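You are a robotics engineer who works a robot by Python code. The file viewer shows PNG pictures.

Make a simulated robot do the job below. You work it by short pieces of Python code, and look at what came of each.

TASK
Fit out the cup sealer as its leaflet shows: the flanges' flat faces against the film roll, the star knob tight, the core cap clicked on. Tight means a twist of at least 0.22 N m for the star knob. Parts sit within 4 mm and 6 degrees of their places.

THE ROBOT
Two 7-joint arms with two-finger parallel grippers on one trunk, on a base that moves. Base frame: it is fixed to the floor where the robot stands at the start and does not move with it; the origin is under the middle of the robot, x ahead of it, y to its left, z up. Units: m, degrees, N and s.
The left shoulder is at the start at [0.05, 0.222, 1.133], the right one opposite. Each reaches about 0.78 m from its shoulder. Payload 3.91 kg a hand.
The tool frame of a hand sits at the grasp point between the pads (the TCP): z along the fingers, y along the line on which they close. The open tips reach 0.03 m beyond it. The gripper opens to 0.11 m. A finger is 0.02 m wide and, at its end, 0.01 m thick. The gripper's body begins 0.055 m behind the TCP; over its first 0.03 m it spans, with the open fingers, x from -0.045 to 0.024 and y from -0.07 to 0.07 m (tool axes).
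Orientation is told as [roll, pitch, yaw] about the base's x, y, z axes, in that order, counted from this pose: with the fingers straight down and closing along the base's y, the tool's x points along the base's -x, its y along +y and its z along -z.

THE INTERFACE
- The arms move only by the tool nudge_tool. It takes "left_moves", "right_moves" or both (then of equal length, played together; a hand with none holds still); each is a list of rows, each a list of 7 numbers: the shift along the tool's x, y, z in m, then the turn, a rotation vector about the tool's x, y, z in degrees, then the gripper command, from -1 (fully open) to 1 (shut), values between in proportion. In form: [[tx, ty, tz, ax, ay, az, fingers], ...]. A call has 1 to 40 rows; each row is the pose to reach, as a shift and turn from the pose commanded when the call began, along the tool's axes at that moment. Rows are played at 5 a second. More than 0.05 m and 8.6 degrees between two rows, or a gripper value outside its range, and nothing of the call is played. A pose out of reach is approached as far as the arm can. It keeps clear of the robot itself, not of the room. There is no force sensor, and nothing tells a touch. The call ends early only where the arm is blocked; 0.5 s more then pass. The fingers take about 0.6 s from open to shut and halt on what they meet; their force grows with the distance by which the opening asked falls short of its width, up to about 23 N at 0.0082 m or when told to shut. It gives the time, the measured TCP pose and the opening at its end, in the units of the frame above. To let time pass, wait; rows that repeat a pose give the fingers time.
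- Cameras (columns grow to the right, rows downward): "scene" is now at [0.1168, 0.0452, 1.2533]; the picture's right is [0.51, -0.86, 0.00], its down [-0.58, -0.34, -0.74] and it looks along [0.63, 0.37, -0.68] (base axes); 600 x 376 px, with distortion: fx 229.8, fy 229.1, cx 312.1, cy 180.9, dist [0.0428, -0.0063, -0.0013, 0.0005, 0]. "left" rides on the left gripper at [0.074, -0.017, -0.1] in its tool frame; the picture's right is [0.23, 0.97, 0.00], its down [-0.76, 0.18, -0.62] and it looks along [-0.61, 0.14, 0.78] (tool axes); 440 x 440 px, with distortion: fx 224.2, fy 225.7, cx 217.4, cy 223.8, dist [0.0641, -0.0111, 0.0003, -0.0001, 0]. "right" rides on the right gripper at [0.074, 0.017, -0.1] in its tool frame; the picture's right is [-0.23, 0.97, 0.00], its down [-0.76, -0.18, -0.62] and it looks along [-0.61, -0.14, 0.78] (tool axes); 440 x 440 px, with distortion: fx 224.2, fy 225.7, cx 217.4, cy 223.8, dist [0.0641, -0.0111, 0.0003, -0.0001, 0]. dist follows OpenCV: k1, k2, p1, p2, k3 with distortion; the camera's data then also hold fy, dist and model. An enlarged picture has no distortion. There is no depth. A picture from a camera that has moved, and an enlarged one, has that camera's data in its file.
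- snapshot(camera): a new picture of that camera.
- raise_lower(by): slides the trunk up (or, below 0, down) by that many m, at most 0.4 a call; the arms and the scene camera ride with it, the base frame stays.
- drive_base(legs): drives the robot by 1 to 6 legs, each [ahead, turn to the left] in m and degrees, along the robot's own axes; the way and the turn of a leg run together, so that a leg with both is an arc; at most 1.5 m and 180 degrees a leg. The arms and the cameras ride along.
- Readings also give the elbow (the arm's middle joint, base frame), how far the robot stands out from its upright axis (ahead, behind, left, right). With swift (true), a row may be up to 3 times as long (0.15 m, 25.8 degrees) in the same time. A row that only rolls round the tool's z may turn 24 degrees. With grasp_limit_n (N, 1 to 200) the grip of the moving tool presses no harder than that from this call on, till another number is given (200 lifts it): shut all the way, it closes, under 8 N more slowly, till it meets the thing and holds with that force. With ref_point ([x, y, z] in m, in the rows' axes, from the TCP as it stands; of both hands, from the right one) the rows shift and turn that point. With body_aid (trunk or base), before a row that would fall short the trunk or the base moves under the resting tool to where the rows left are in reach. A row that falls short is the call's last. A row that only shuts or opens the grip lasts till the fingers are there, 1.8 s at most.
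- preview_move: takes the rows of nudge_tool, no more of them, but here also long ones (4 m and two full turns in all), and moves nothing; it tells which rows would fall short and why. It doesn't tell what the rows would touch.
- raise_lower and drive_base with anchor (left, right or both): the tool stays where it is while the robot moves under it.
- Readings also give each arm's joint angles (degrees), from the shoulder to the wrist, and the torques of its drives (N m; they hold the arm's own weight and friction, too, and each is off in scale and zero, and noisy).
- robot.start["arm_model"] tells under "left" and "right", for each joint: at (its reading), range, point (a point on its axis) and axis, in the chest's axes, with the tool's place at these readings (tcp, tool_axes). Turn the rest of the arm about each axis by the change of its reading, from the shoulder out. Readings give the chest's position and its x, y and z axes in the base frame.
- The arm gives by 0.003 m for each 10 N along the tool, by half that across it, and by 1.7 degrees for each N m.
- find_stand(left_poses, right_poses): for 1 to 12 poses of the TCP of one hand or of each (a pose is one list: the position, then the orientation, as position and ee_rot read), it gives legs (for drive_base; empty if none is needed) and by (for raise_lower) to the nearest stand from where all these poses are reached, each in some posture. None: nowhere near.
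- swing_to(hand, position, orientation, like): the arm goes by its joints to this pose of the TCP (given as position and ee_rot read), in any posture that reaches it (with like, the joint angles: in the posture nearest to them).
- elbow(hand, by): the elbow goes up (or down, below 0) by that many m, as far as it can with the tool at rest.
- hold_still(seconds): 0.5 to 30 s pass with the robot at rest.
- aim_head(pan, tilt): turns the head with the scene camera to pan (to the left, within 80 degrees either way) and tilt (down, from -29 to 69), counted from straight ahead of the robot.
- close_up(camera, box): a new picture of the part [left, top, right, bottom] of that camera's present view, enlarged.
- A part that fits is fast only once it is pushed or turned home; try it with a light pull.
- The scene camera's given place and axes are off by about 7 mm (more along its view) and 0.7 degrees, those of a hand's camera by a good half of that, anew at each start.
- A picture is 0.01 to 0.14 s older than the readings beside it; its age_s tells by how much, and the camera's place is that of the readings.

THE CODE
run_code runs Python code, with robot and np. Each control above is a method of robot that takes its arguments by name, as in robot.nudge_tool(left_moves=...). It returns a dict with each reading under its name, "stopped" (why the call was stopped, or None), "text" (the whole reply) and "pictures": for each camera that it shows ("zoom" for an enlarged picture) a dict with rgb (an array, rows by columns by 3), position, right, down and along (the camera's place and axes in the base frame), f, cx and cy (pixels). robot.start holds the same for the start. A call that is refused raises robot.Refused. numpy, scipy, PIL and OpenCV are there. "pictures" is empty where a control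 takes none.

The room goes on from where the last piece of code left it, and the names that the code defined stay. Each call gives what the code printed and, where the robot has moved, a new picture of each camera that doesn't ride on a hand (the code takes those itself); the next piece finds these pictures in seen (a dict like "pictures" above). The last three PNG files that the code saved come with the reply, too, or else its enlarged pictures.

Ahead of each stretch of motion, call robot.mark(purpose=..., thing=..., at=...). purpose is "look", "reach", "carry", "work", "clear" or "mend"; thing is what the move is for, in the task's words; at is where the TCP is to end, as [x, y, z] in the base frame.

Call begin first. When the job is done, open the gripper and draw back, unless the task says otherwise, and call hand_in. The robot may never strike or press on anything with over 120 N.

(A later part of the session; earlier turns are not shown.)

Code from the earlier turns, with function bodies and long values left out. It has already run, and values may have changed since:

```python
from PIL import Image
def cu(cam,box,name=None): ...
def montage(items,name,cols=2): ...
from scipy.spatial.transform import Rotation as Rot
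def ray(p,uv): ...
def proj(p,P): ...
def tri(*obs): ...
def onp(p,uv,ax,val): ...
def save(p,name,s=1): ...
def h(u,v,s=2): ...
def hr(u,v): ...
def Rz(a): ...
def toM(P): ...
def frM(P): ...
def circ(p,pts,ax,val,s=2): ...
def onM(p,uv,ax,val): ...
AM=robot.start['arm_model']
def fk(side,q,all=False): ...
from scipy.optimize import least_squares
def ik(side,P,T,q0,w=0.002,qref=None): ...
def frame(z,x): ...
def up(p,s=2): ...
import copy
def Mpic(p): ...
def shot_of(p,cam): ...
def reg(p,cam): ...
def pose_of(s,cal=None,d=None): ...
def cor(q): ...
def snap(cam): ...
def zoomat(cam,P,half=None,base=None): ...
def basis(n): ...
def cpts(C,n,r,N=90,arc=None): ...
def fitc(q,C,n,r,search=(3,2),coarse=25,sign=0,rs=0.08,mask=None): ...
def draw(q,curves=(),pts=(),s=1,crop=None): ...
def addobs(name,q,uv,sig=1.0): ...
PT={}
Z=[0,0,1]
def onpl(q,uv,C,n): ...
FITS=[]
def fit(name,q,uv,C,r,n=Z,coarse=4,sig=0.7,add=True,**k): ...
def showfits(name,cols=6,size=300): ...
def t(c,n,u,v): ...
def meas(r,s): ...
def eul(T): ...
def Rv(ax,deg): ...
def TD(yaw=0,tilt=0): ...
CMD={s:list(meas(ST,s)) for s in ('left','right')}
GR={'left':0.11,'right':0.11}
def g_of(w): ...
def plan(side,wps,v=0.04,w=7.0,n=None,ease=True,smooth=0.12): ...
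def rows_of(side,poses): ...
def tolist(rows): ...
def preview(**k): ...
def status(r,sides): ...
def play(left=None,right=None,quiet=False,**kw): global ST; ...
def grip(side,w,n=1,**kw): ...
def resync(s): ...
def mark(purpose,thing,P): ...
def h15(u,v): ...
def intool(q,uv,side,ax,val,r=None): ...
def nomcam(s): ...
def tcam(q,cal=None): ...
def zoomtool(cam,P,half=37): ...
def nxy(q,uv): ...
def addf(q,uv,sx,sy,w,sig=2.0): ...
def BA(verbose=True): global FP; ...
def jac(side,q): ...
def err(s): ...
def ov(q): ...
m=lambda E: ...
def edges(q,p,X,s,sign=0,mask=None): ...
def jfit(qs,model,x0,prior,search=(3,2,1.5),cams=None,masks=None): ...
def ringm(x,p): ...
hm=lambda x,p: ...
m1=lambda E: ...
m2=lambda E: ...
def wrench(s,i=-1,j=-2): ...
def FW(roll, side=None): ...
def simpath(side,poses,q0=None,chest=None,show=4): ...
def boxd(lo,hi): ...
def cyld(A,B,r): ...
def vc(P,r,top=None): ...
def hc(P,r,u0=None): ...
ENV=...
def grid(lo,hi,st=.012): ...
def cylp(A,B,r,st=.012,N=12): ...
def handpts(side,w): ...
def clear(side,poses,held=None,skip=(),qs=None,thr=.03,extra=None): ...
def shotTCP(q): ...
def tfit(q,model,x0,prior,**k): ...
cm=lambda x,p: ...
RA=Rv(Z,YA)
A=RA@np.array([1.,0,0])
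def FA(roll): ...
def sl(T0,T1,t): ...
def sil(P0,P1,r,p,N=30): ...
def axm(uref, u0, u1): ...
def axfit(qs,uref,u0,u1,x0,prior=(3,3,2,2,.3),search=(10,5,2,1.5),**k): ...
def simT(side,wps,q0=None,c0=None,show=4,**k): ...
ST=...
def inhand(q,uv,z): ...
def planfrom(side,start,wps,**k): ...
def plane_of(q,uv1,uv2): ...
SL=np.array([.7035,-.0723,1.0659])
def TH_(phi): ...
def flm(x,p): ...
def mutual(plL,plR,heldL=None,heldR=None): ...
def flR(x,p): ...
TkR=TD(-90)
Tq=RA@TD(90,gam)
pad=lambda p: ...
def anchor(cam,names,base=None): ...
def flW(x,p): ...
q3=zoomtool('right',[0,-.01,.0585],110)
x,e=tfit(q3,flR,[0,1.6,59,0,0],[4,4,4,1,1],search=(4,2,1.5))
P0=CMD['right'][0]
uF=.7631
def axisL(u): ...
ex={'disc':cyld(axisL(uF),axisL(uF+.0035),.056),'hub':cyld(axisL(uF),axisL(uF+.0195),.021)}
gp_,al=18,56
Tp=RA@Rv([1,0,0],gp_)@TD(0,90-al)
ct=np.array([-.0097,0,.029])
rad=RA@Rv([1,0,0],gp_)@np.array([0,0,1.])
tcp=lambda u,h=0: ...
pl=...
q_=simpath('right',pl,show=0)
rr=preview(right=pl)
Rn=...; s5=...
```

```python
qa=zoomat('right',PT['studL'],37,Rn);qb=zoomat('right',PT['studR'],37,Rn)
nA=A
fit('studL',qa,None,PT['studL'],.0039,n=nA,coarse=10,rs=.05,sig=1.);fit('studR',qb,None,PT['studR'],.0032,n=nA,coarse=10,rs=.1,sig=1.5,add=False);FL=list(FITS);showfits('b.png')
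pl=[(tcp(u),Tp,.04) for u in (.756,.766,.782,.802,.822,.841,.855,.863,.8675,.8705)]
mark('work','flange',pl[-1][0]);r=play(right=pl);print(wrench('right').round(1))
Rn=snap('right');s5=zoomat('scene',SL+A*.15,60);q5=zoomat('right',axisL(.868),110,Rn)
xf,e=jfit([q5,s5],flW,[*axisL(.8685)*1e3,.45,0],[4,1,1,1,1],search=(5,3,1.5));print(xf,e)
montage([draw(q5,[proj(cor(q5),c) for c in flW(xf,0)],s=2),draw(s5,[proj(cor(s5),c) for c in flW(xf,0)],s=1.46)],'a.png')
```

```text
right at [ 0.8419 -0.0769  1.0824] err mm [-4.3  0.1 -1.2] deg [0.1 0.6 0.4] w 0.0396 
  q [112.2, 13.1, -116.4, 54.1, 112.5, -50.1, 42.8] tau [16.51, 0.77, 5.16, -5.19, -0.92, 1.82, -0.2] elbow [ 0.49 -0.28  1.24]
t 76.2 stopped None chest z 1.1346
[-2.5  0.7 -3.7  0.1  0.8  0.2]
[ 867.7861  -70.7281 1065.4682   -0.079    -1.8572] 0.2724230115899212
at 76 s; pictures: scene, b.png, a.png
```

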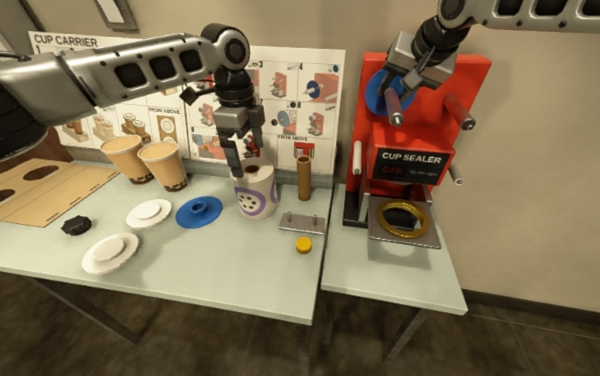

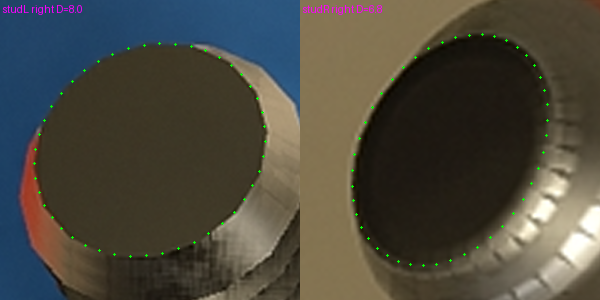

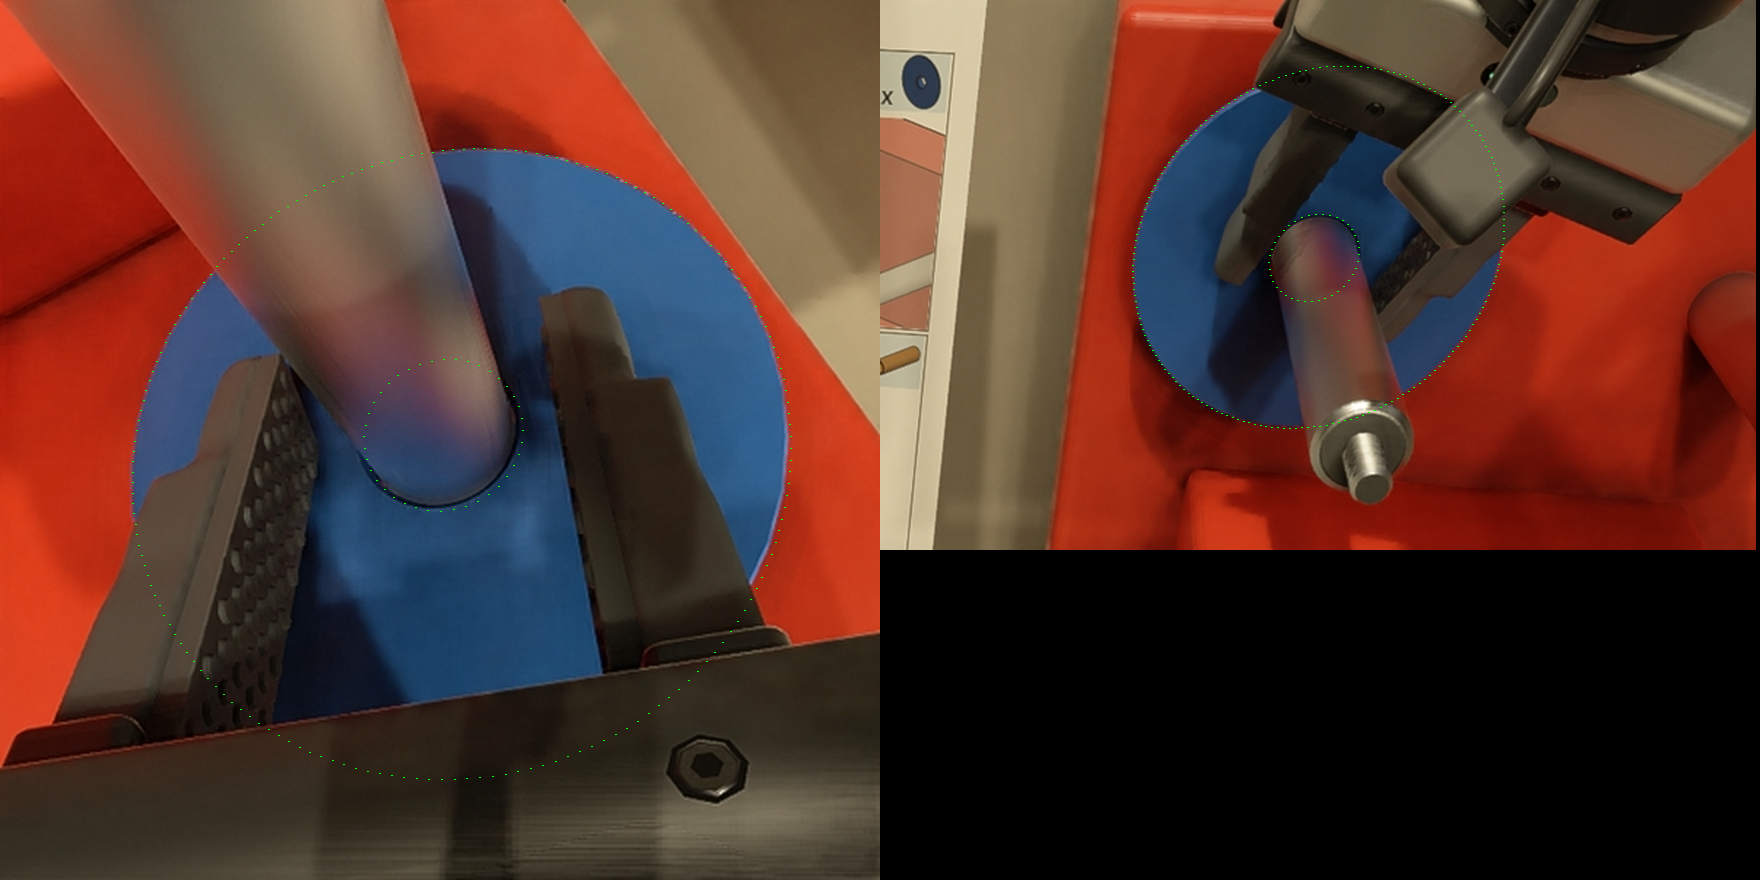

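```python
addobs('studR',FL[1]['q'],FL[1]['uv'],2.)
ENV['fl1']=cyld(axisL(.868),axisL(.872),.056)
Ln=snap('left');q1=zoomat('left',PT['roll'],150,Ln);q2=zoomat('left',PT['roll'],45,Ln)
f1=fit('roll',q2,None,PT['roll'],.0179,coarse=12,rs=.01,sig=1.);f2=fit('rollO',q1,None,f1['C'],.049,coarse=6,rs=.02,add=False)
print(f1['C'],f2['C'],f2['r']);showfits('a.png',size=440);BA(['studL','studR','roll'])
Pe,Te=shotTCP(q2);ct=Te.T@(PT['roll']-Pe);print(ct,Pe-CMD['left'][0])
P0=CMD['right'][0];Tpark=TD(75,40);Ppark=np.array([.65,-.30,1.12])
plR=plan('right',[(P0-A*.025,Tp),(P0-A*.07+rad*.05,Tp),([.70,-.2,1.14],sl(Tp,Tpark,.55)),(Ppark,Tpark,.06)],v=.035,smooth=.06)
q_=simpath('right',plR,show=3);clear('right',plR,qs=q_)
```

```text
[0.7082 0.2245 0.9257] [0.7082 0.2246 0.9257] 0.050271676145450944
rms 0.47 0.92 shot rms 0.4 finger [0.0097 0.0008 0.0288] outliers [('trayFL', 0, [0.6, -3.5])]
scene [ 0.9  1.9 13.4] [ 0.13  0.12 -0.2 ] sd [0.8 1.1 0.8] [0.12 0.09 0.08]
left [-0.5  1.8 10.2] [-0.19 -0.04  0.03] sd [0.3 0.4 0.5] [0.09 0.09 0.07]
right [ 3.1 -0.9  0.8] [ 0.07 -0.08  0.26] sd [0.2 0.4 0.5] [0.08 0.08 0.07]
studL [ 0.7033 -0.0722  1.0658] [0.5 0.4 0.5]
studR [ 0.7445 -0.207   1.0505] [0.8 0.6 0.6]
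roll [0.7074 0.2245 0.9254] [0.5 0.4 0.7]
[-0.0003  0.0016  0.0574] [-0.001   0.0005  0.0019]
0 [ 0.828 -0.078  1.086] [ 115.   15. -118.   61.  110.  -48.   48.] 0.0 0.0 [ 0.49 -0.29  1.25]
3 [ 0.765 -0.108  1.132] [ 126.   28. -118.   81.  110.  -50.   48.] 0.0 0.0 [ 0.44 -0.35  1.28]
6 [ 0.727 -0.162  1.137] [ 124.   44. -112.   89.  115.  -53.   18.] 0.0 0.0 [ 0.41 -0.42  1.26]
9 [ 0.692 -0.217  1.137] [ 121.   56. -105.   91.  123.  -62.  -14.] 0.0 0.0 [ 0.38 -0.46  1.22]
12 [ 0.661 -0.278  1.124] [ 117.   63. -102.   86.  131.  -75.  -44.] 0.0 0.0 [ 0.35 -0.49  1.2 ]
14 [ 0.65 -0.3   1.12] [ 116.   65. -101.   84.  132.  -80.  -55.] 0.0 0.0 [ 0.35 -0.49  1.19]
clearance mm: [(6, 'fing', 'fl1', 0), (6, 'fing', 'spL', 0), (14, 'fing', 'studL', 0), (26, 'fing', 'plate', 0), (29, 'cam', 'spL', 0), (30, 'cam', 'studL', 0)]
at 76 s; pictures: a.png
```

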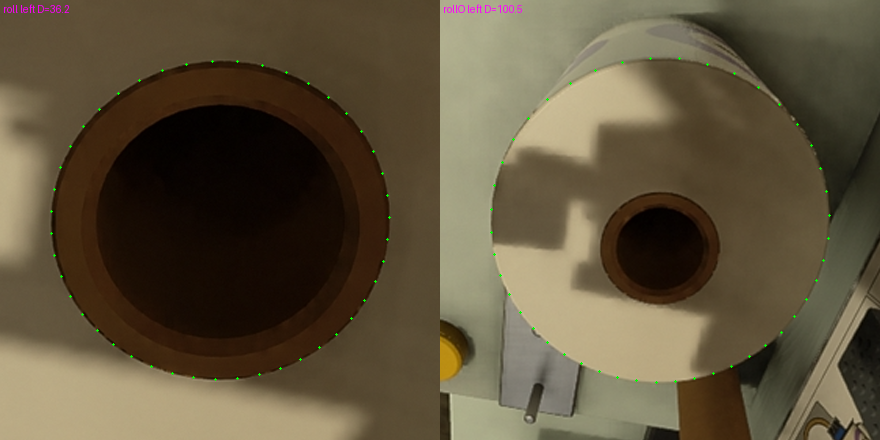

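```python
P0=CMD['left'][0];Pc=P0+TkR@np.array([ct[0],ct[1],0]);Pg=P0+TkR@(ct-[0,0,-.006])
plL=[(P0,TkR,.11)]*6+plan('left',[(Pc-[0,0,.015],TkR),(Pg,TkR)],n=9,smooth=.05)
mark('reach','film roll',Pg);r=play(left=plL,right=plR)
q1=zoomtool('left',[0,0,-.006],170)
rm=lambda x,p:[cpts(x[:3]*1e-3,Z,.0501,180),cpts(x[:3]*1e-3,Z,.018,60)]
x,e=tfit(q1,rm,[0,0,-6],[5,5,5],search=(6,3,1.5));print(x,e)
Image.fromarray(draw(q1,[proj(tcam(q1),c) for c in rm(x,0)],s=2)).save('a.png')
if np.linalg.norm(err('left'))<.004 and e<.6 and abs(x[0])<3 and abs(x[1])<3:
    r=grip('left',0.0)
Rn=snap('right');save(Rn,'b.png',2)
```

```text
left at [0.7081 0.2235 0.9176] err mm [-0.2 -0.6  0.2] deg [ 0.1 -0.2 -0.1] w 0.11 
  q [85.4, 37.4, -87.7, 74.2, 86.7, -88.4, -53.3] tau [20.52, -0.35, 3.78, 0.52, 0.08, -0.08, 0.05] elbow [0.47 0.38 1.11]
right at [ 0.649  -0.3007  1.1191] err mm [-1.  -0.7 -0.9] deg [-0.1 -0.2 -0.2] w 0.0598 
  q [115.2, 65.7, -99.9, 84.7, 131.5, -80.1, -54.4] tau [10.97, -3.51, 6.8, 0.02, 0.38, 0.46, -0.07] elbow [ 0.35 -0.49  1.19]
t 80.0 stopped None chest z 1.1349
[ 0.6214 -1.8713 -7.7807] 0.2164409940487289
left at [0.7079 0.2235 0.9176] err mm [-0.5 -0.6  0.2] deg [ 0.1 -0.3 -0.1] w 0.0996 
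  q [85.4, 37.4, -87.7, 74.4, 86.6, -88.4, -53.2] tau [20.42, -0.28, 3.7, 0.82, -0.13, -0.08, 0.08] elbow [0.47 0.38 1.12]
t 81.0 stopped None chest z 1.1349
at 81 s; pictures: scene, a.png, b.png
```

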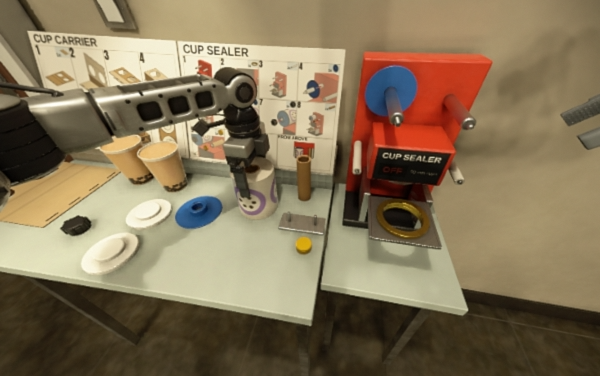

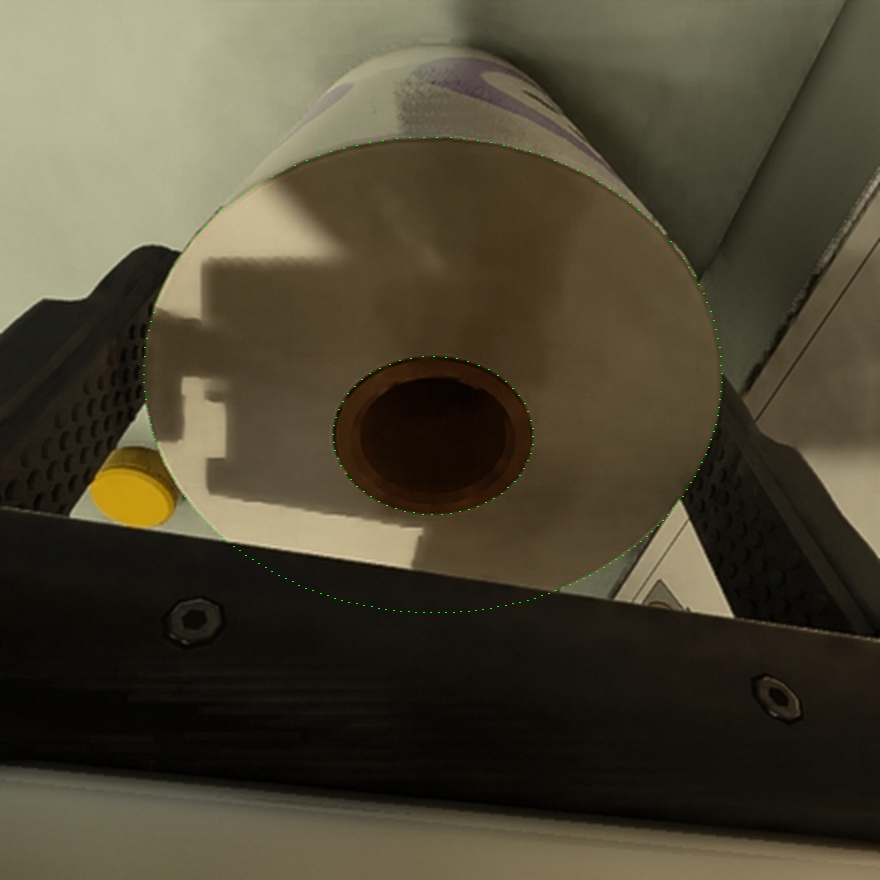

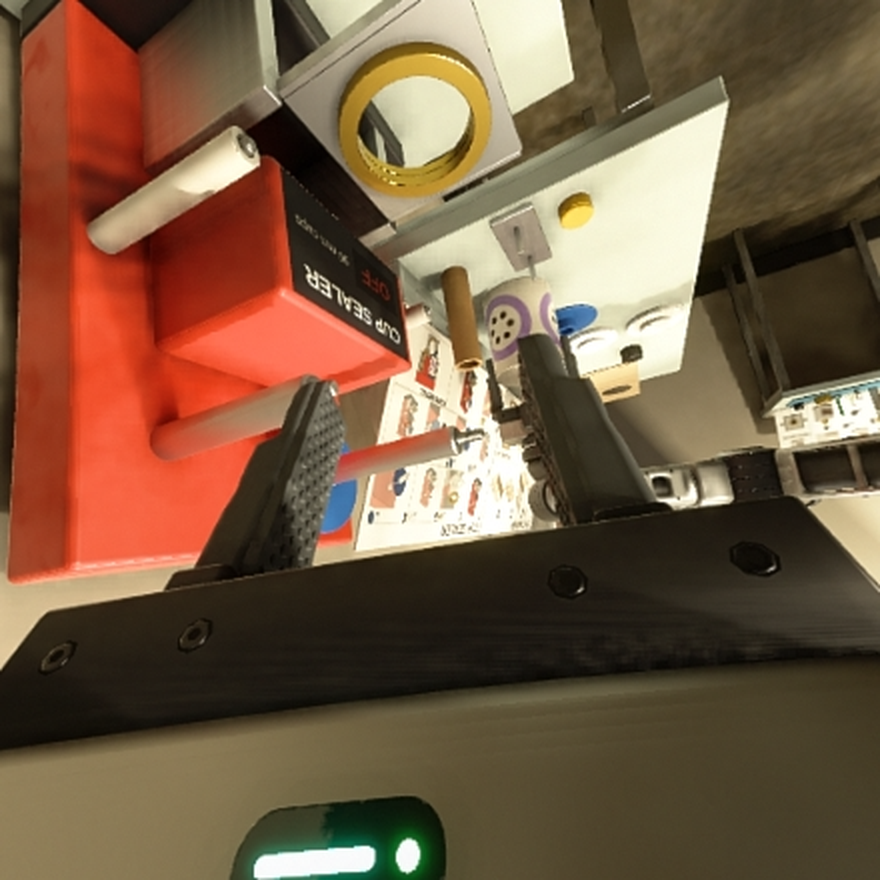

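```python
del ENV['roll']
rt=np.array([.0006,0,.116]);heldRoll=cylp([0,0,-.008],rt,.05,N=24)
Ti=FA(-90);Pp=SL-A*.008-Ti@rt;P0=CMD['left'][0]
pl=plan('left',[(P0+[-.004,0,.04],TkR),([.645,.2,1.01],sl(TkR,Ti,.22)),([.60,.1,1.055],sl(TkR,Ti,.62)),([.575,-.02,1.066],sl(TkR,Ti,.95)),(Pp-A*.005,Ti),(Pp,Ti)],v=.03,w=5.5,smooth=.08)
q_=simpath('left',pl,show=3);GR['left']=.1;clear('left',[(P,T,.1) for P,T,w in pl],heldRoll,qs=q_);GR['left']=0.0;rr=preview(left=pl);print(len(pl))
```

```text
0 [0.707 0.224 0.933] [ 87.  38. -87.  75.  87. -90. -53.] 0.0 0.0 [0.46 0.38 1.12]
3 [0.67  0.21  0.988] [ 91.  47. -85.  97.  83. -89. -40.] 0.0 0.0 [0.44 0.42 1.14]
6 [0.636 0.179 1.019] [ 93.  51. -83. 118.  71. -87. -24.] 0.0 0.0 [0.42 0.43 1.15]
9 [0.616 0.136 1.039] [ 94.  47. -84. 130.  55. -89.  -8.] 0.0 0.0 [0.44 0.42 1.15]
12 [0.598 0.086 1.055] [  94.   36.  -89.  137.   36. -100.    6.] 0.0 0.0 [0.47 0.37 1.15]
15 [0.584 0.024 1.062] [  94.   18.  -98.  134.   18. -113.   15.] 0.0 0.0 [0.51 0.29 1.15]
18 [ 0.575 -0.047  1.066] [ 113.   -7. -116.  122.   28. -114.   41.] 0.0 0.0 [0.49 0.16 1.24]
20 [ 0.58  -0.074  1.066] [ 113.  -12. -117.  116.   28. -113.   41.] 0.0 0.0 [0.49 0.14 1.24]
clearance mm: [(7, 'held', 'table', 0), (9, 'held', 'studL', 17), (22, 'held', 'rack', 0)]
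every row is in reach
21
at 81 s; pictures: scene
```

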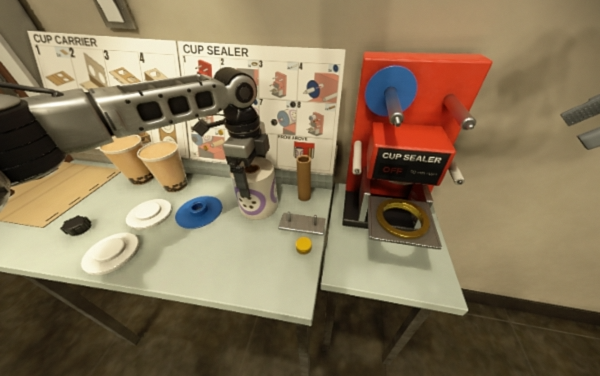

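```python
def lower(side,q,dz):
    q=np.array(q,float);P,T=fk(side,q);z0=fk(side,q,True)[2][3][2];rg=np.array(AM[side]['range'])
    def res(x):
        p,t,pts,_=fk(side,x,True);return np.r_[(p-P)*100,Rot.from_matrix(t@T.T).as_rotvec()*20,(pts[3][2]-z0-dz)*10]
    return least_squares(res,q,bounds=(rg[:,0]+1,rg[:,1]-1)).x
ins=[(Pp+A*d,Ti,0.) for d in (.05,.1,.17)]
for k,dz in ((0,-.08),(0,-.12),(9,-.15),(9,-.2),(12,-.22)):
    qk=lower('left',q_[k],dz);print('from row',k,dz,qk.round(0));simpath('left',pl[k:]+ins,qk,show=4 if k==0 else 3)
```

```text
from row 0 -0.08 [  67.   31.  -51.   75.   63. -108.  -58.]
0 [0.707 0.224 0.933] [  67.   31.  -51.   75.   63. -108.  -58.] 0.0 0.0 [0.46 0.36 1.04]
4 [0.656 0.202 1.   ] [  64.   40.  -46.  105.   61. -109.  -42.] 0.0 0.0 [0.44 0.39 1.04]
8 [0.623 0.15  1.032] [  63.   39.  -49.  126.   46. -108.  -28.] 0.0 0.0 [0.44 0.39 1.04]
12 [0.598 0.086 1.055] [  65.   29.  -62.  137.   20. -112.  -17.] 0.0 0.0 [0.47 0.35 1.03]
16 [0.58  0.002 1.064] [ 101.   10. -106.  131.   20. -114.   25.] 0.0 0.0 [0.51 0.25 1.19]
20 [ 0.58  -0.074  1.066] [ 113.  -12. -117.  116.   28. -113.   41.] 0.0 0.0 [0.49 0.14 1.24]
23 [ 0.75  -0.073  1.066] [ 109.   -7. -126.   87.   20.  -82.   35.] 0.0 0.0 [0.5  0.16 1.22]
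from row 0 -0.12 [  61.   27.  -39.   75.   52. -114.  -62.]
0 [0.707 0.224 0.933] [  61.   27.  -40.   75.   52. -114.  -62.] 0.0 0.0 [0.46 0.34 1.02]
4 [0.656 0.202 1.   ] [  60.   36.  -39.  105.   57. -114.  -45.] 0.0 0.0 [0.44 0.38 1.02]
8 [0.623 0.15  1.032] [  58.   35.  -43.  126.   42. -112.  -32.] 0.0 0.0 [0.44 0.37 1.01]
12 [0.598 0.086 1.055] [  61.   27.  -58.  137.   17. -113.  -22.] 0.0 0.0 [0.46 0.33 1.01]
16 [0.58  0.002 1.064] [ 101.   10. -106.  131.   20. -114.   25.] 0.0 0.0 [0.51 0.25 1.19]
20 [ 0.58  -0.074  1.066] [ 113.  -12. -117.  116.   28. -113.   41.] 0.0 0.0 [0.49 0.14 1.24]
23 [ 0.75  -0.073  1.066] [ 109.   -7. -126.   87.   20.  -82.   35.] 0.0 0.0 [0.5  0.16 1.22]
from row 9 -0.15 [  56.   32.  -43.  130.   35. -113.  -32.]
0 [0.616 0.136 1.039] [  56.   32.  -43.  130.   35. -113.  -32.] 0.0 0.0 [0.44 0.36 1.  ]
3 [0.598 0.086 1.055] [  59.   26.  -57.  137.   15. -114.  -24.] 0.0 0.0 [0.46 0.33 1.  ]
6 [0.584 0.024 1.062] [  88.   19.  -94.  134.   14. -114.   10.] 0.0 0.0 [0.51 0.29 1.13]
9 [ 0.575 -0.047  1.066] [ 113.   -7. -116.  122.   28. -114.   41.] 0.0 0.0 [0.49 0.16 1.24]
12 [ 0.63  -0.073  1.066] [ 113.   -9. -120.  109.   25. -104.   39.] 0.0 0.0 [0.49 0.15 1.24]
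14 [ 0.75  -0.073  1.066] [ 109.   -7. -126.   87.   20.  -82.   35.] 0.0 0.0 [0.5  0.16 1.22]
from row 9 -0.2 [  54.   30.  -41.  130.   33. -114.  -34.]
0 [0.616 0.136 1.039] [  55.   31.  -42.  130.   34. -114.  -33.] 0.0 0.0 [0.44 0.36 1.  ]
3 [0.598 0.086 1.055] [  59.   26.  -57.  137.   15. -114.  -24.] 0.0 0.0 [0.46 0.33 1.  ]
6 [0.584 0.024 1.062] [  88.   19.  -94.  134.   14. -114.   10.] 0.0 0.0 [0.51 0.29 1.13]
9 [ 0.575 -0.047  1.066] [ 113.   -7. -116.  122.   28. -114.   41.] 0.0 0.0 [0.49 0.16 1.24]
12 [ 0.63  -0.073  1.066] [ 113.   -9. -120.  109.   25. -104.   39.] 0.0 0.0 [0.49 0.15 1.24]
14 [ 0.75  -0.073  1.066] [ 109.   -7. -126.   87.   20.  -82.   35.] 0.0 0.0 [0.5  0.16 1.22]
from row 12 -0.22 [  51.   22.  -50.  137.    8. -114.  -34.]
0 [0.598 0.086 1.055] [  59.   26.  -57.  137.   15. -114.  -24.] 0.0 0.0 [0.46 0.33 1.  ]
3 [0.584 0.024 1.062] [  88.   19.  -94.  134.   14. -114.   10.] 0.0 0.0 [0.51 0.29 1.13]
6 [ 0.575 -0.047  1.066] [ 113.   -7. -116.  122.   28. -114.   41.] 0.0 0.0 [0.49 0.16 1.24]
9 [ 0.63  -0.073  1.066] [ 113.   -9. -120.  109.   25. -104.   39.] 0.0 0.0 [0.49 0.15 1.24]
11 [ 0.75  -0.073  1.066] [ 109.   -7. -126.   87.   20.  -82.   35.] 0.0 0.0 [0.5  0.16 1.22]
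at 81 s; pictures: none, as the robot has not moved
```

```python
mark('carry','film roll',Pp);r=play(left=pl)
Ln=snap('left');Rn=snap('right');q1=zoomtool('left',[0,0,-.006],170)
q2=zoomat('right',SL-A*.005,55,Rn);s5=zoomat('scene',SL-A*.03,90)
x,e=tfit(q1,rm,[0,0,-7.8],[5,5,5],search=(6,3,1.5));print(x,e)
montage([draw(q1,[proj(tcam(q1),c) for c in rm(x,0)],s=2),up(q2),up(s5,1.46),up(Rn)],'a.png')
```

```text
left at [ 0.5806 -0.0735  1.0656] err mm [ 1.1  0.4 -0.3] deg [-0.   0.6  0. ] w 0.0996 
  q [110.6, -11.1, -115.7, 115.9, 26.4, -114.2, 39.0] tau [18.52, 2.47, 4.22, -3.27, -2.89, -2.2, 0.1] elbow [0.49 0.14 1.23]
t 85.8 stopped None chest z 1.1364
[ 0.6733 -0.207  -7.6604] 0.20194367055042958
at 86 s; pictures: scene, a.png
```

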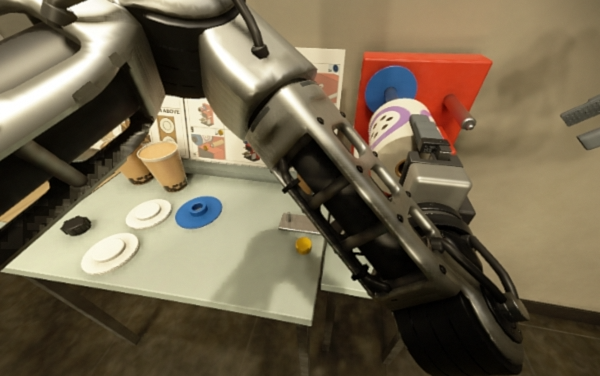

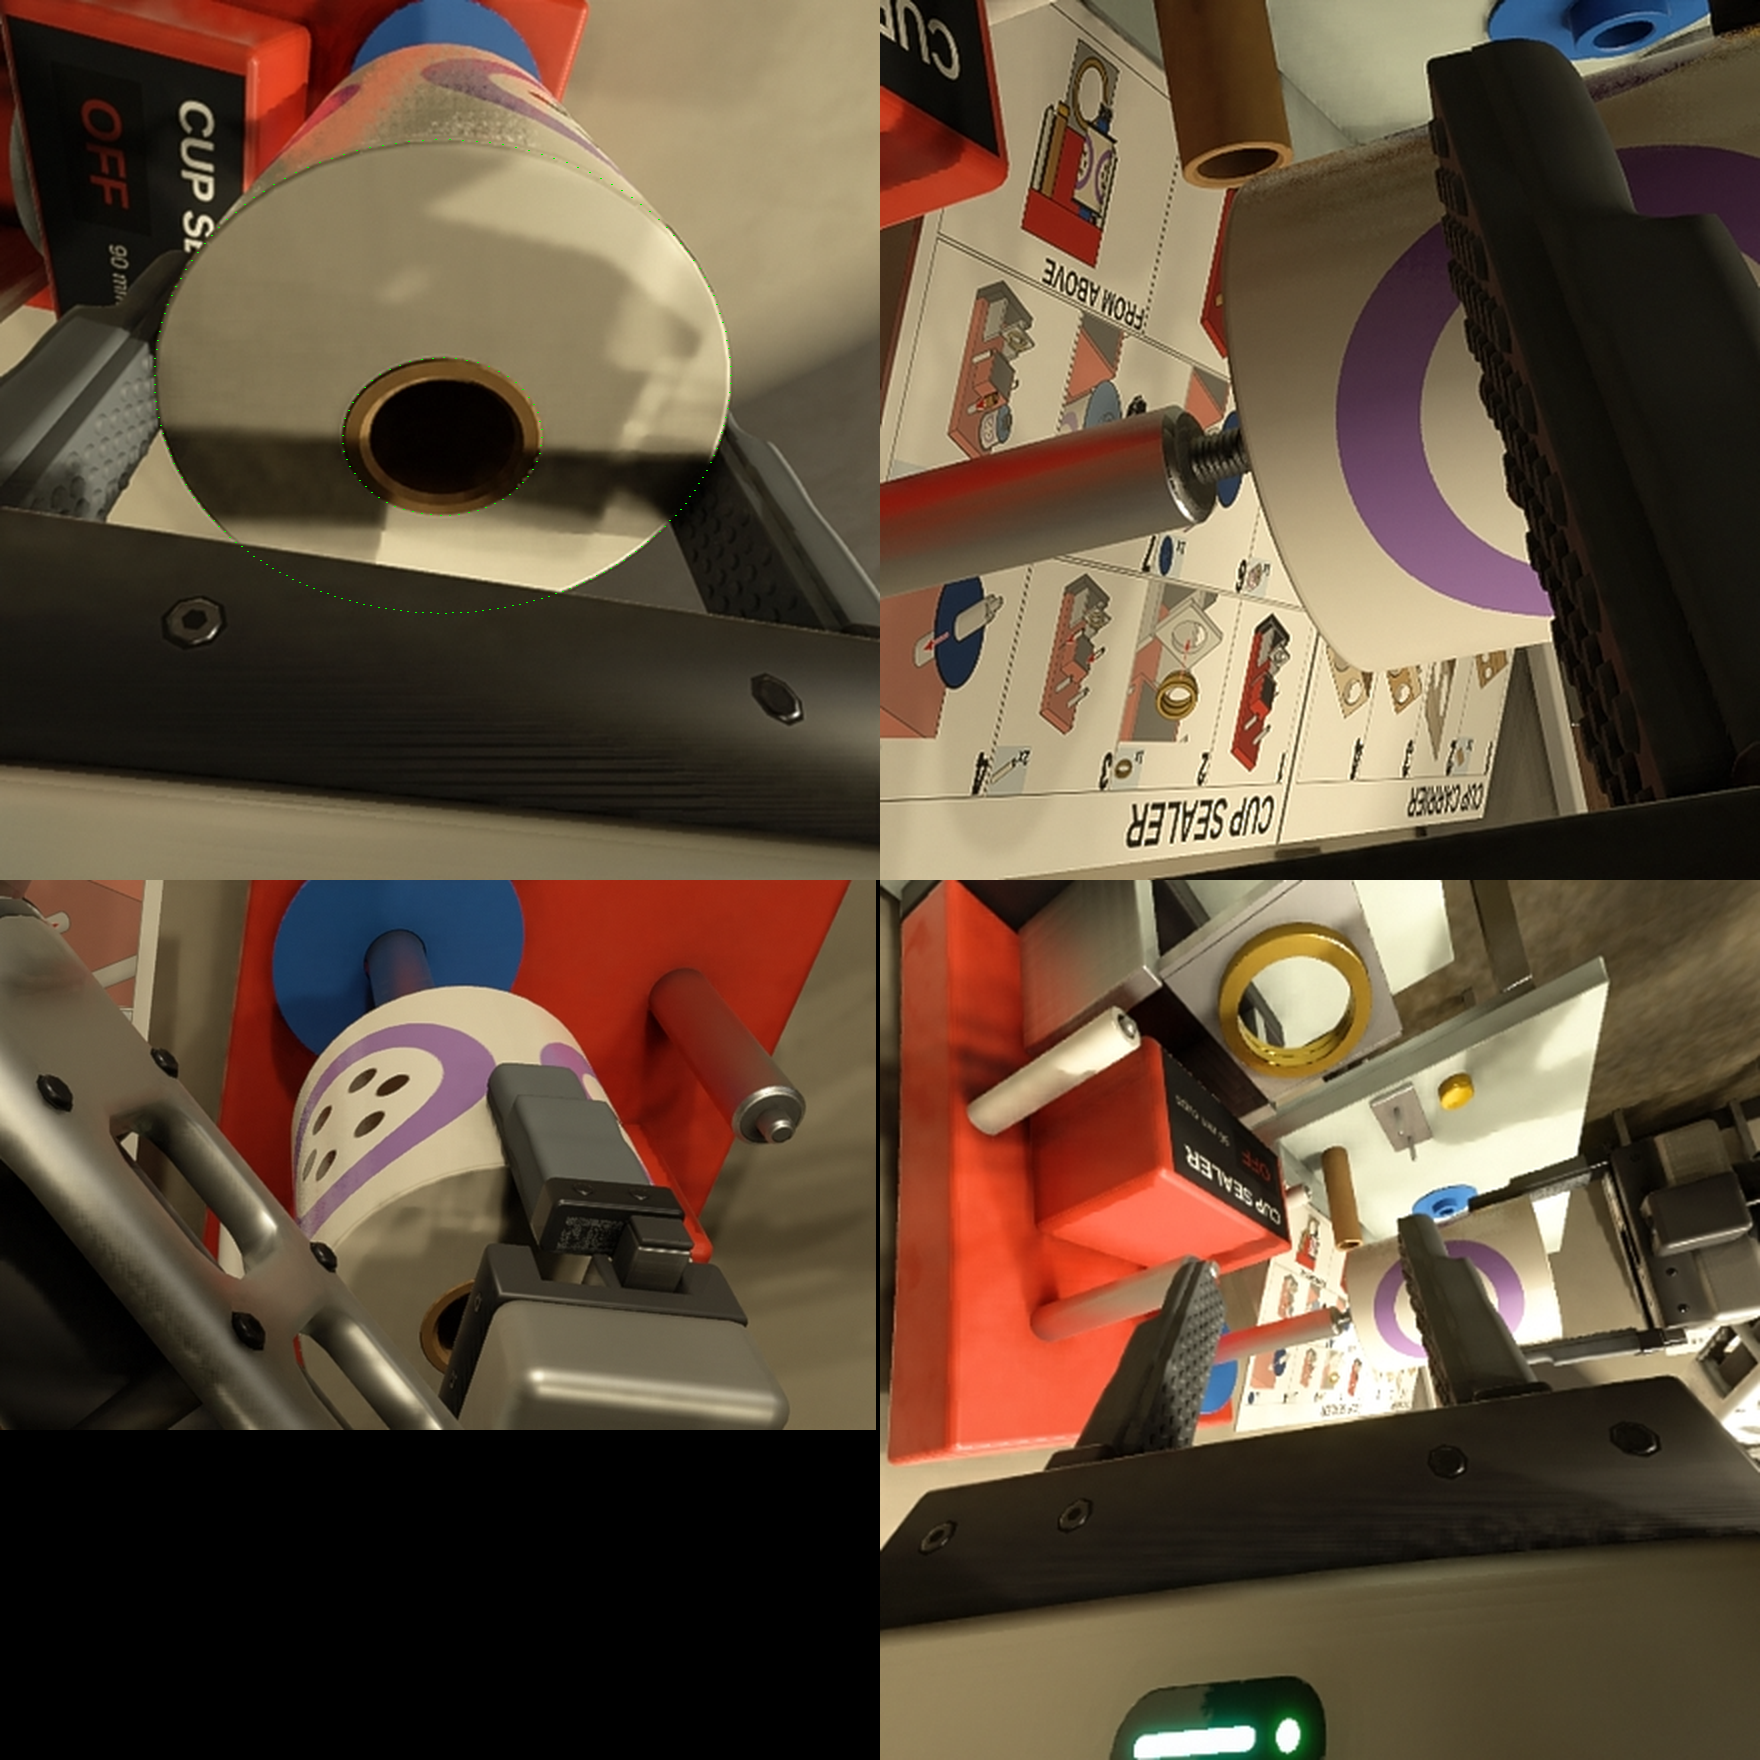

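```python
anchor('right',['cap','core'],Rn);anchor('scene',['cap','discB'])
sa=zoomat('scene',PT['studR']);fit('studR',sa,None,PT['studR'],.0032,n=A,coarse=5,rs=.02,sig=1.5,search=(2,1.5))
addobs('spLe',q2,h(1193-880,463),3)
BA(['spLe','studR']);showfits('b.png')
s6=zoomat('scene',SL+A*.02+[0,0,.01],65);q3=zoomat('right',SL-A*.07,90,Rn)
def rollW(x,p):
    n=np.array([1,np.radians(x[3]),np.radians(x[4])]);n/=np.linalg.norm(n);C=x[:3]*1e-3
    c=cpts(C,n,.0501,180);w=p['position']-C;w-=n*(w@n);w/=np.linalg.norm(w);k=np.argmin((c-C)@w);c=np.roll(c,-k,0)[55:125]
    return [c]+sil(C-n*.003,C-n*.12,.0501,p,50)
Pe,Te=meas(ST,'left');c0=Pe+Te@rt
xr,e=jfit([q2,s6,q3],rollW,[*c0*1e3,.45,-.6],[4,4,4,1,1],search=(6,3,1.5));print(xr,e,c0)
xs,e,cs=axfit([q2,s6],.726,.735,.86,[-72.1,1065.9,.45,0,12.5],prior=(1,1,.1,.1,.1),search=(3,2,1.5),masks=[None,lambda E:E[:,1]<118]);print(xs,e)
montage([draw(q2,[proj(cor(q2),c) for c in rollW(xr,cor(q2))]+cs[0],s=2),draw(s6,[proj(cor(s6),c) for c in rollW(xr,cor(s6))]+cs[1],s=1.46),draw(q3,[proj(cor(q3),c) for c in rollW(xr,cor(q3))],s=2)],'a.png')
```

```text
rms 0.48 0.93 shot rms 0.39 finger [0.0097 0.0007 0.0288] outliers [('trayFL', 0, [0.6, -3.6])]
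scene [ 0.8  2.  13.5] [ 0.14  0.12 -0.21] sd [0.8 1.1 0.8] [0.12 0.09 0.08]
left [-0.5  1.8 10.3] [-0.2  -0.04  0.03] sd [0.3 0.4 0.5] [0.09 0.09 0.07]
right [ 3.  -1.   0.9] [ 0.05 -0.06  0.27] sd [0.2 0.4 0.5] [0.08 0.08 0.07]
spLe [ 0.726  -0.072   1.0657] [0.7 0.6 0.6]
studR [ 0.7444 -0.207   1.0504] [0.8 0.6 0.6]
[ 697.0167  -72.6097 1064.3483    0.9993   -0.3516] 0.3647376202637874 [ 0.6965 -0.0719  1.0644]
[ -72.228  1065.0726    0.4808    0.0702   12.4657] 0.19394527963413435
at 86 s; pictures: b.png, a.png
```

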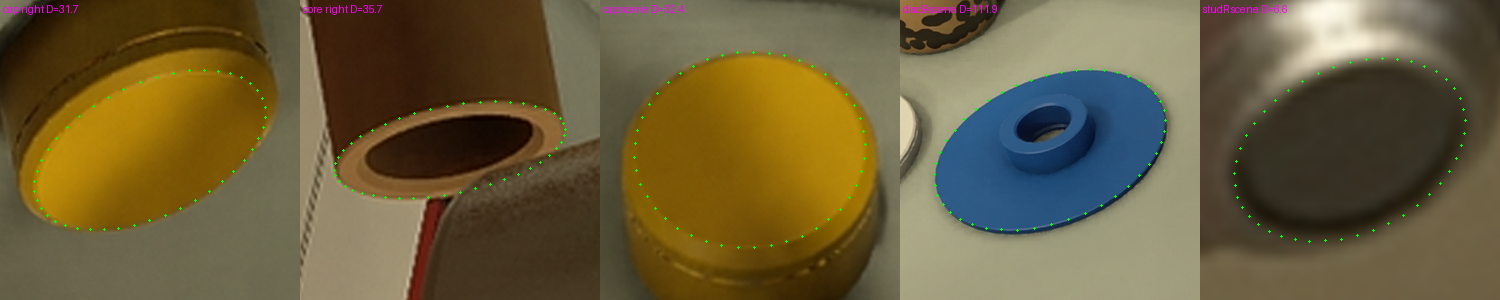

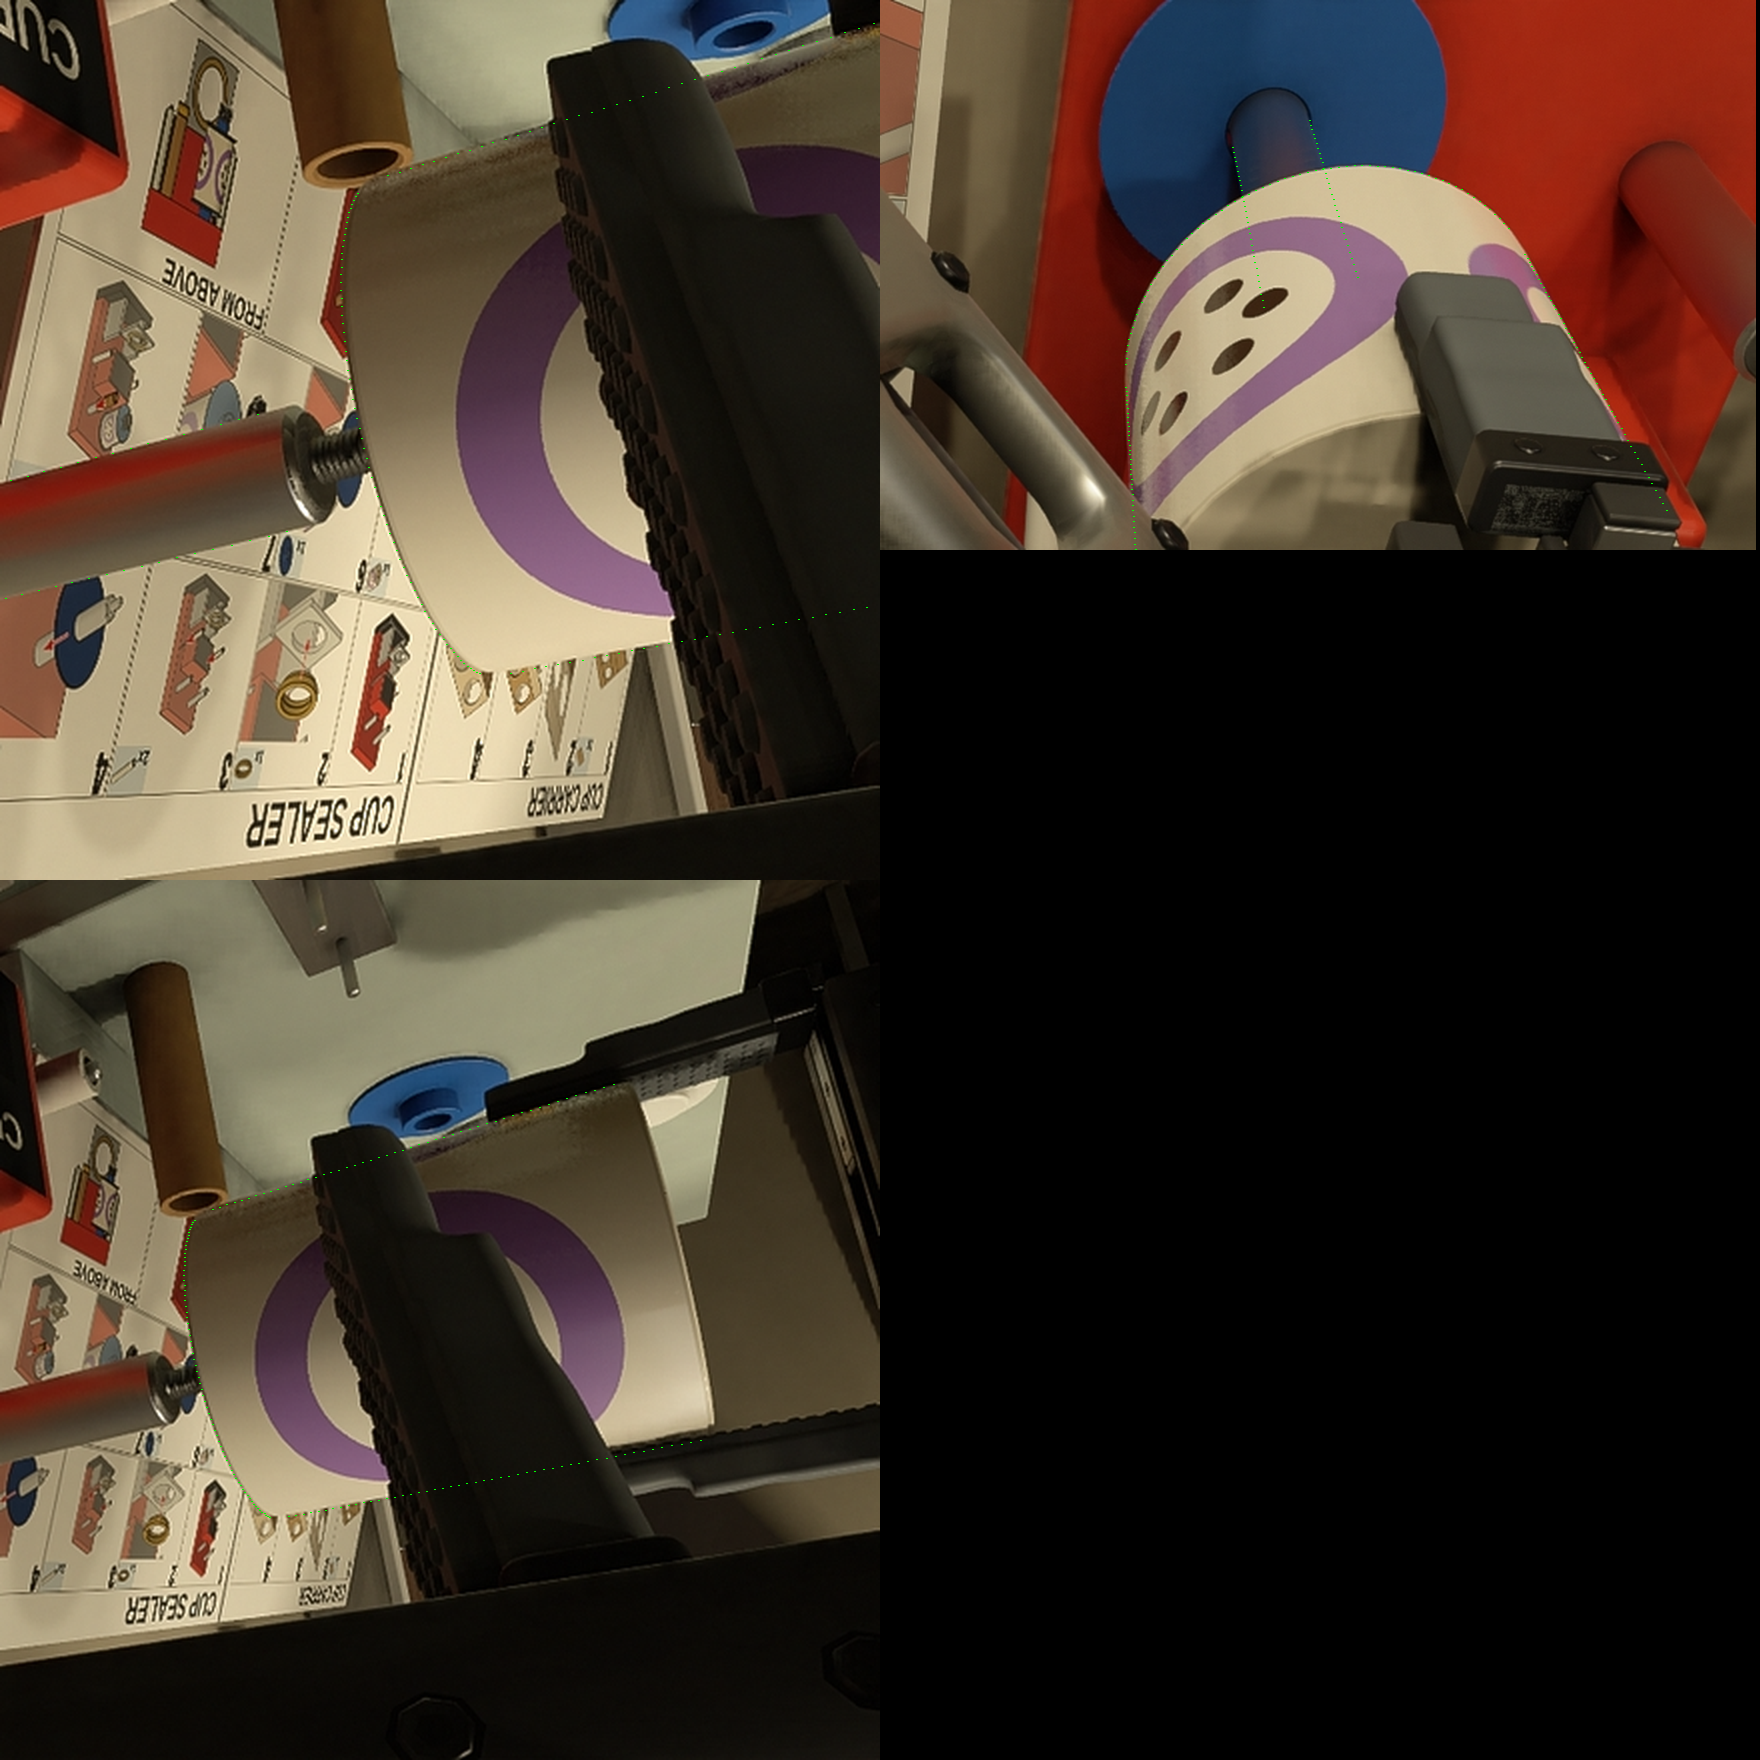

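```python
P0,T0=CMD['left'];tipP=P0+T0@rt+[0,.0002,.0008];Ti2=Rv(Z,-.4)@Rv([0,1,0],-.45)@T0;P1=tipP-Ti2@rt
pl=[(P1+A*d,Ti2,0.0) for d in (.005,.015,.023,.028,.033,.04,.05)]
mark('carry','film roll',pl[-1][0]);r=play(left=pl);print(wrench('left').round(1))
q1=zoomtool('left',[0,0,-.006],170);x,e=tfit(q1,rm,[0,0,-7.8],[5,5,5],search=(6,3,1.5));print(x,e)
q3=zoomat('right',SL,90);montage([up(q1),up(q3)],'a.png')
```

```text
left at [ 0.6304 -0.0731  1.0654] err mm [ 0.8 -0.6 -0.4] deg [0.1 0.1 0.3] w 0.0996 
  q [110.4, -8.2, -118.9, 109.4, 22.4, -105.4, 37.1] tau [20.74, 2.29, 4.11, -3.78, -2.96, -2.1, 0.05] elbow [0.5  0.16 1.23]
t 87.7 stopped None chest z 1.1364
[-1.4  0.4 -3.5 -0.1 -0.5  0.1]
[ 0.6797 -0.2233 -7.6448] 0.2146026387527025
at 88 s; pictures: scene, a.png
```

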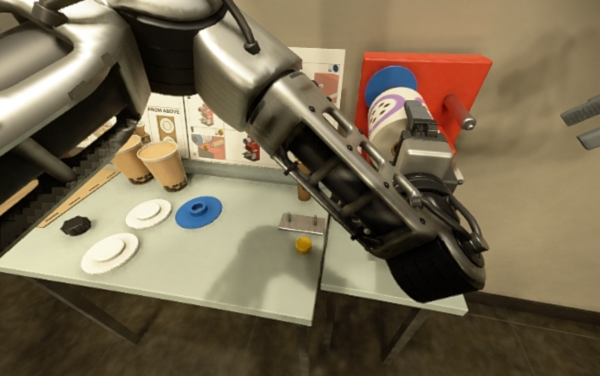

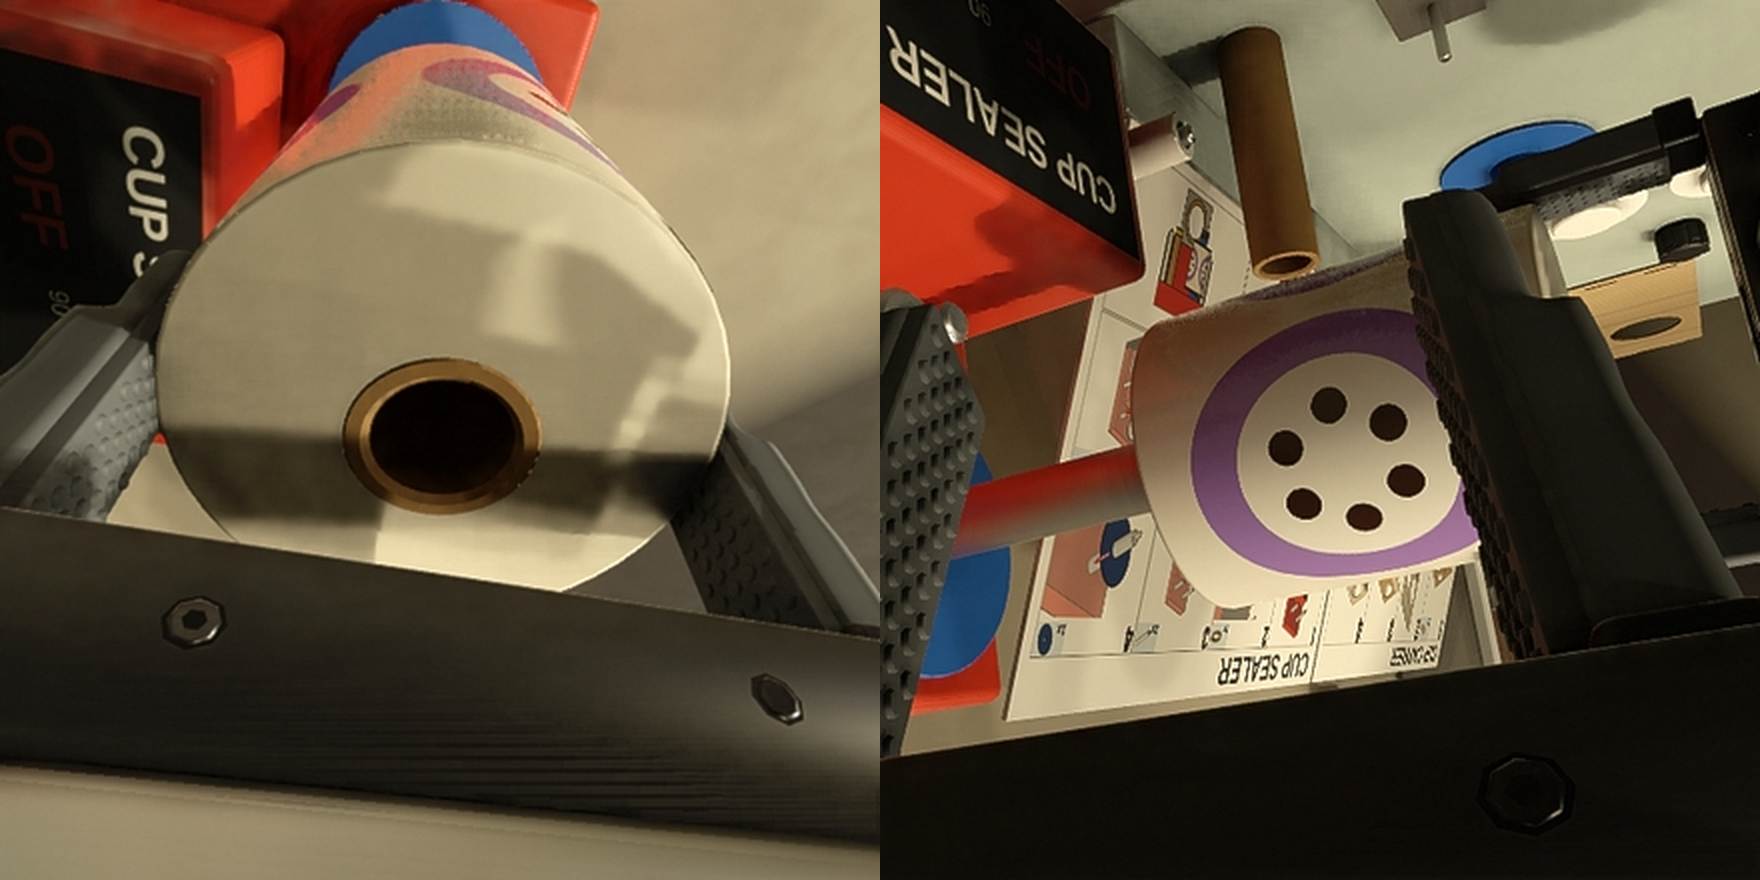

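```python
P0,T0=CMD['left']
pl=[(P0+A*d,T0,0.0) for d in (.01,.028,.048,.068,.088,.103,.113,.119,.1235)]
mark('work','film roll',pl[-1][0]);r=play(left=pl);print(wrench('left').round(1))
q1=zoomtool('left',[0,0,-.006],170);x,e=tfit(q1,rm,[0,0,-7.8],[5,5,5],search=(6,3,1.5));print(x,e)
q3=zoomat('right',SL+A*.09,90);s5=zoomat('scene',axisL(.85),60);montage([up(q1),up(q3),up(s5,1.46)],'a.png')
```

```text
left at [ 0.7488 -0.0712  1.0647] err mm [-4.2  0.3 -1.1] deg [0.1 0.3 0.5] w 0.0996 
  q [107.3, -6.0, -123.5, 86.8, 18.0, -82.7, 32.5] tau [26.16, 2.99, 3.94, -8.46, -3.5, -1.55, 0.01] elbow [0.5  0.17 1.21]
t 89.8 stopped None chest z 1.1359
[-16.4   8.5  -6.9  -0.1  -1.   -0.8]
[ 0.6323 -0.1879 -7.6218] 0.20703495212888945
at 90 s; pictures: scene, a.png
```

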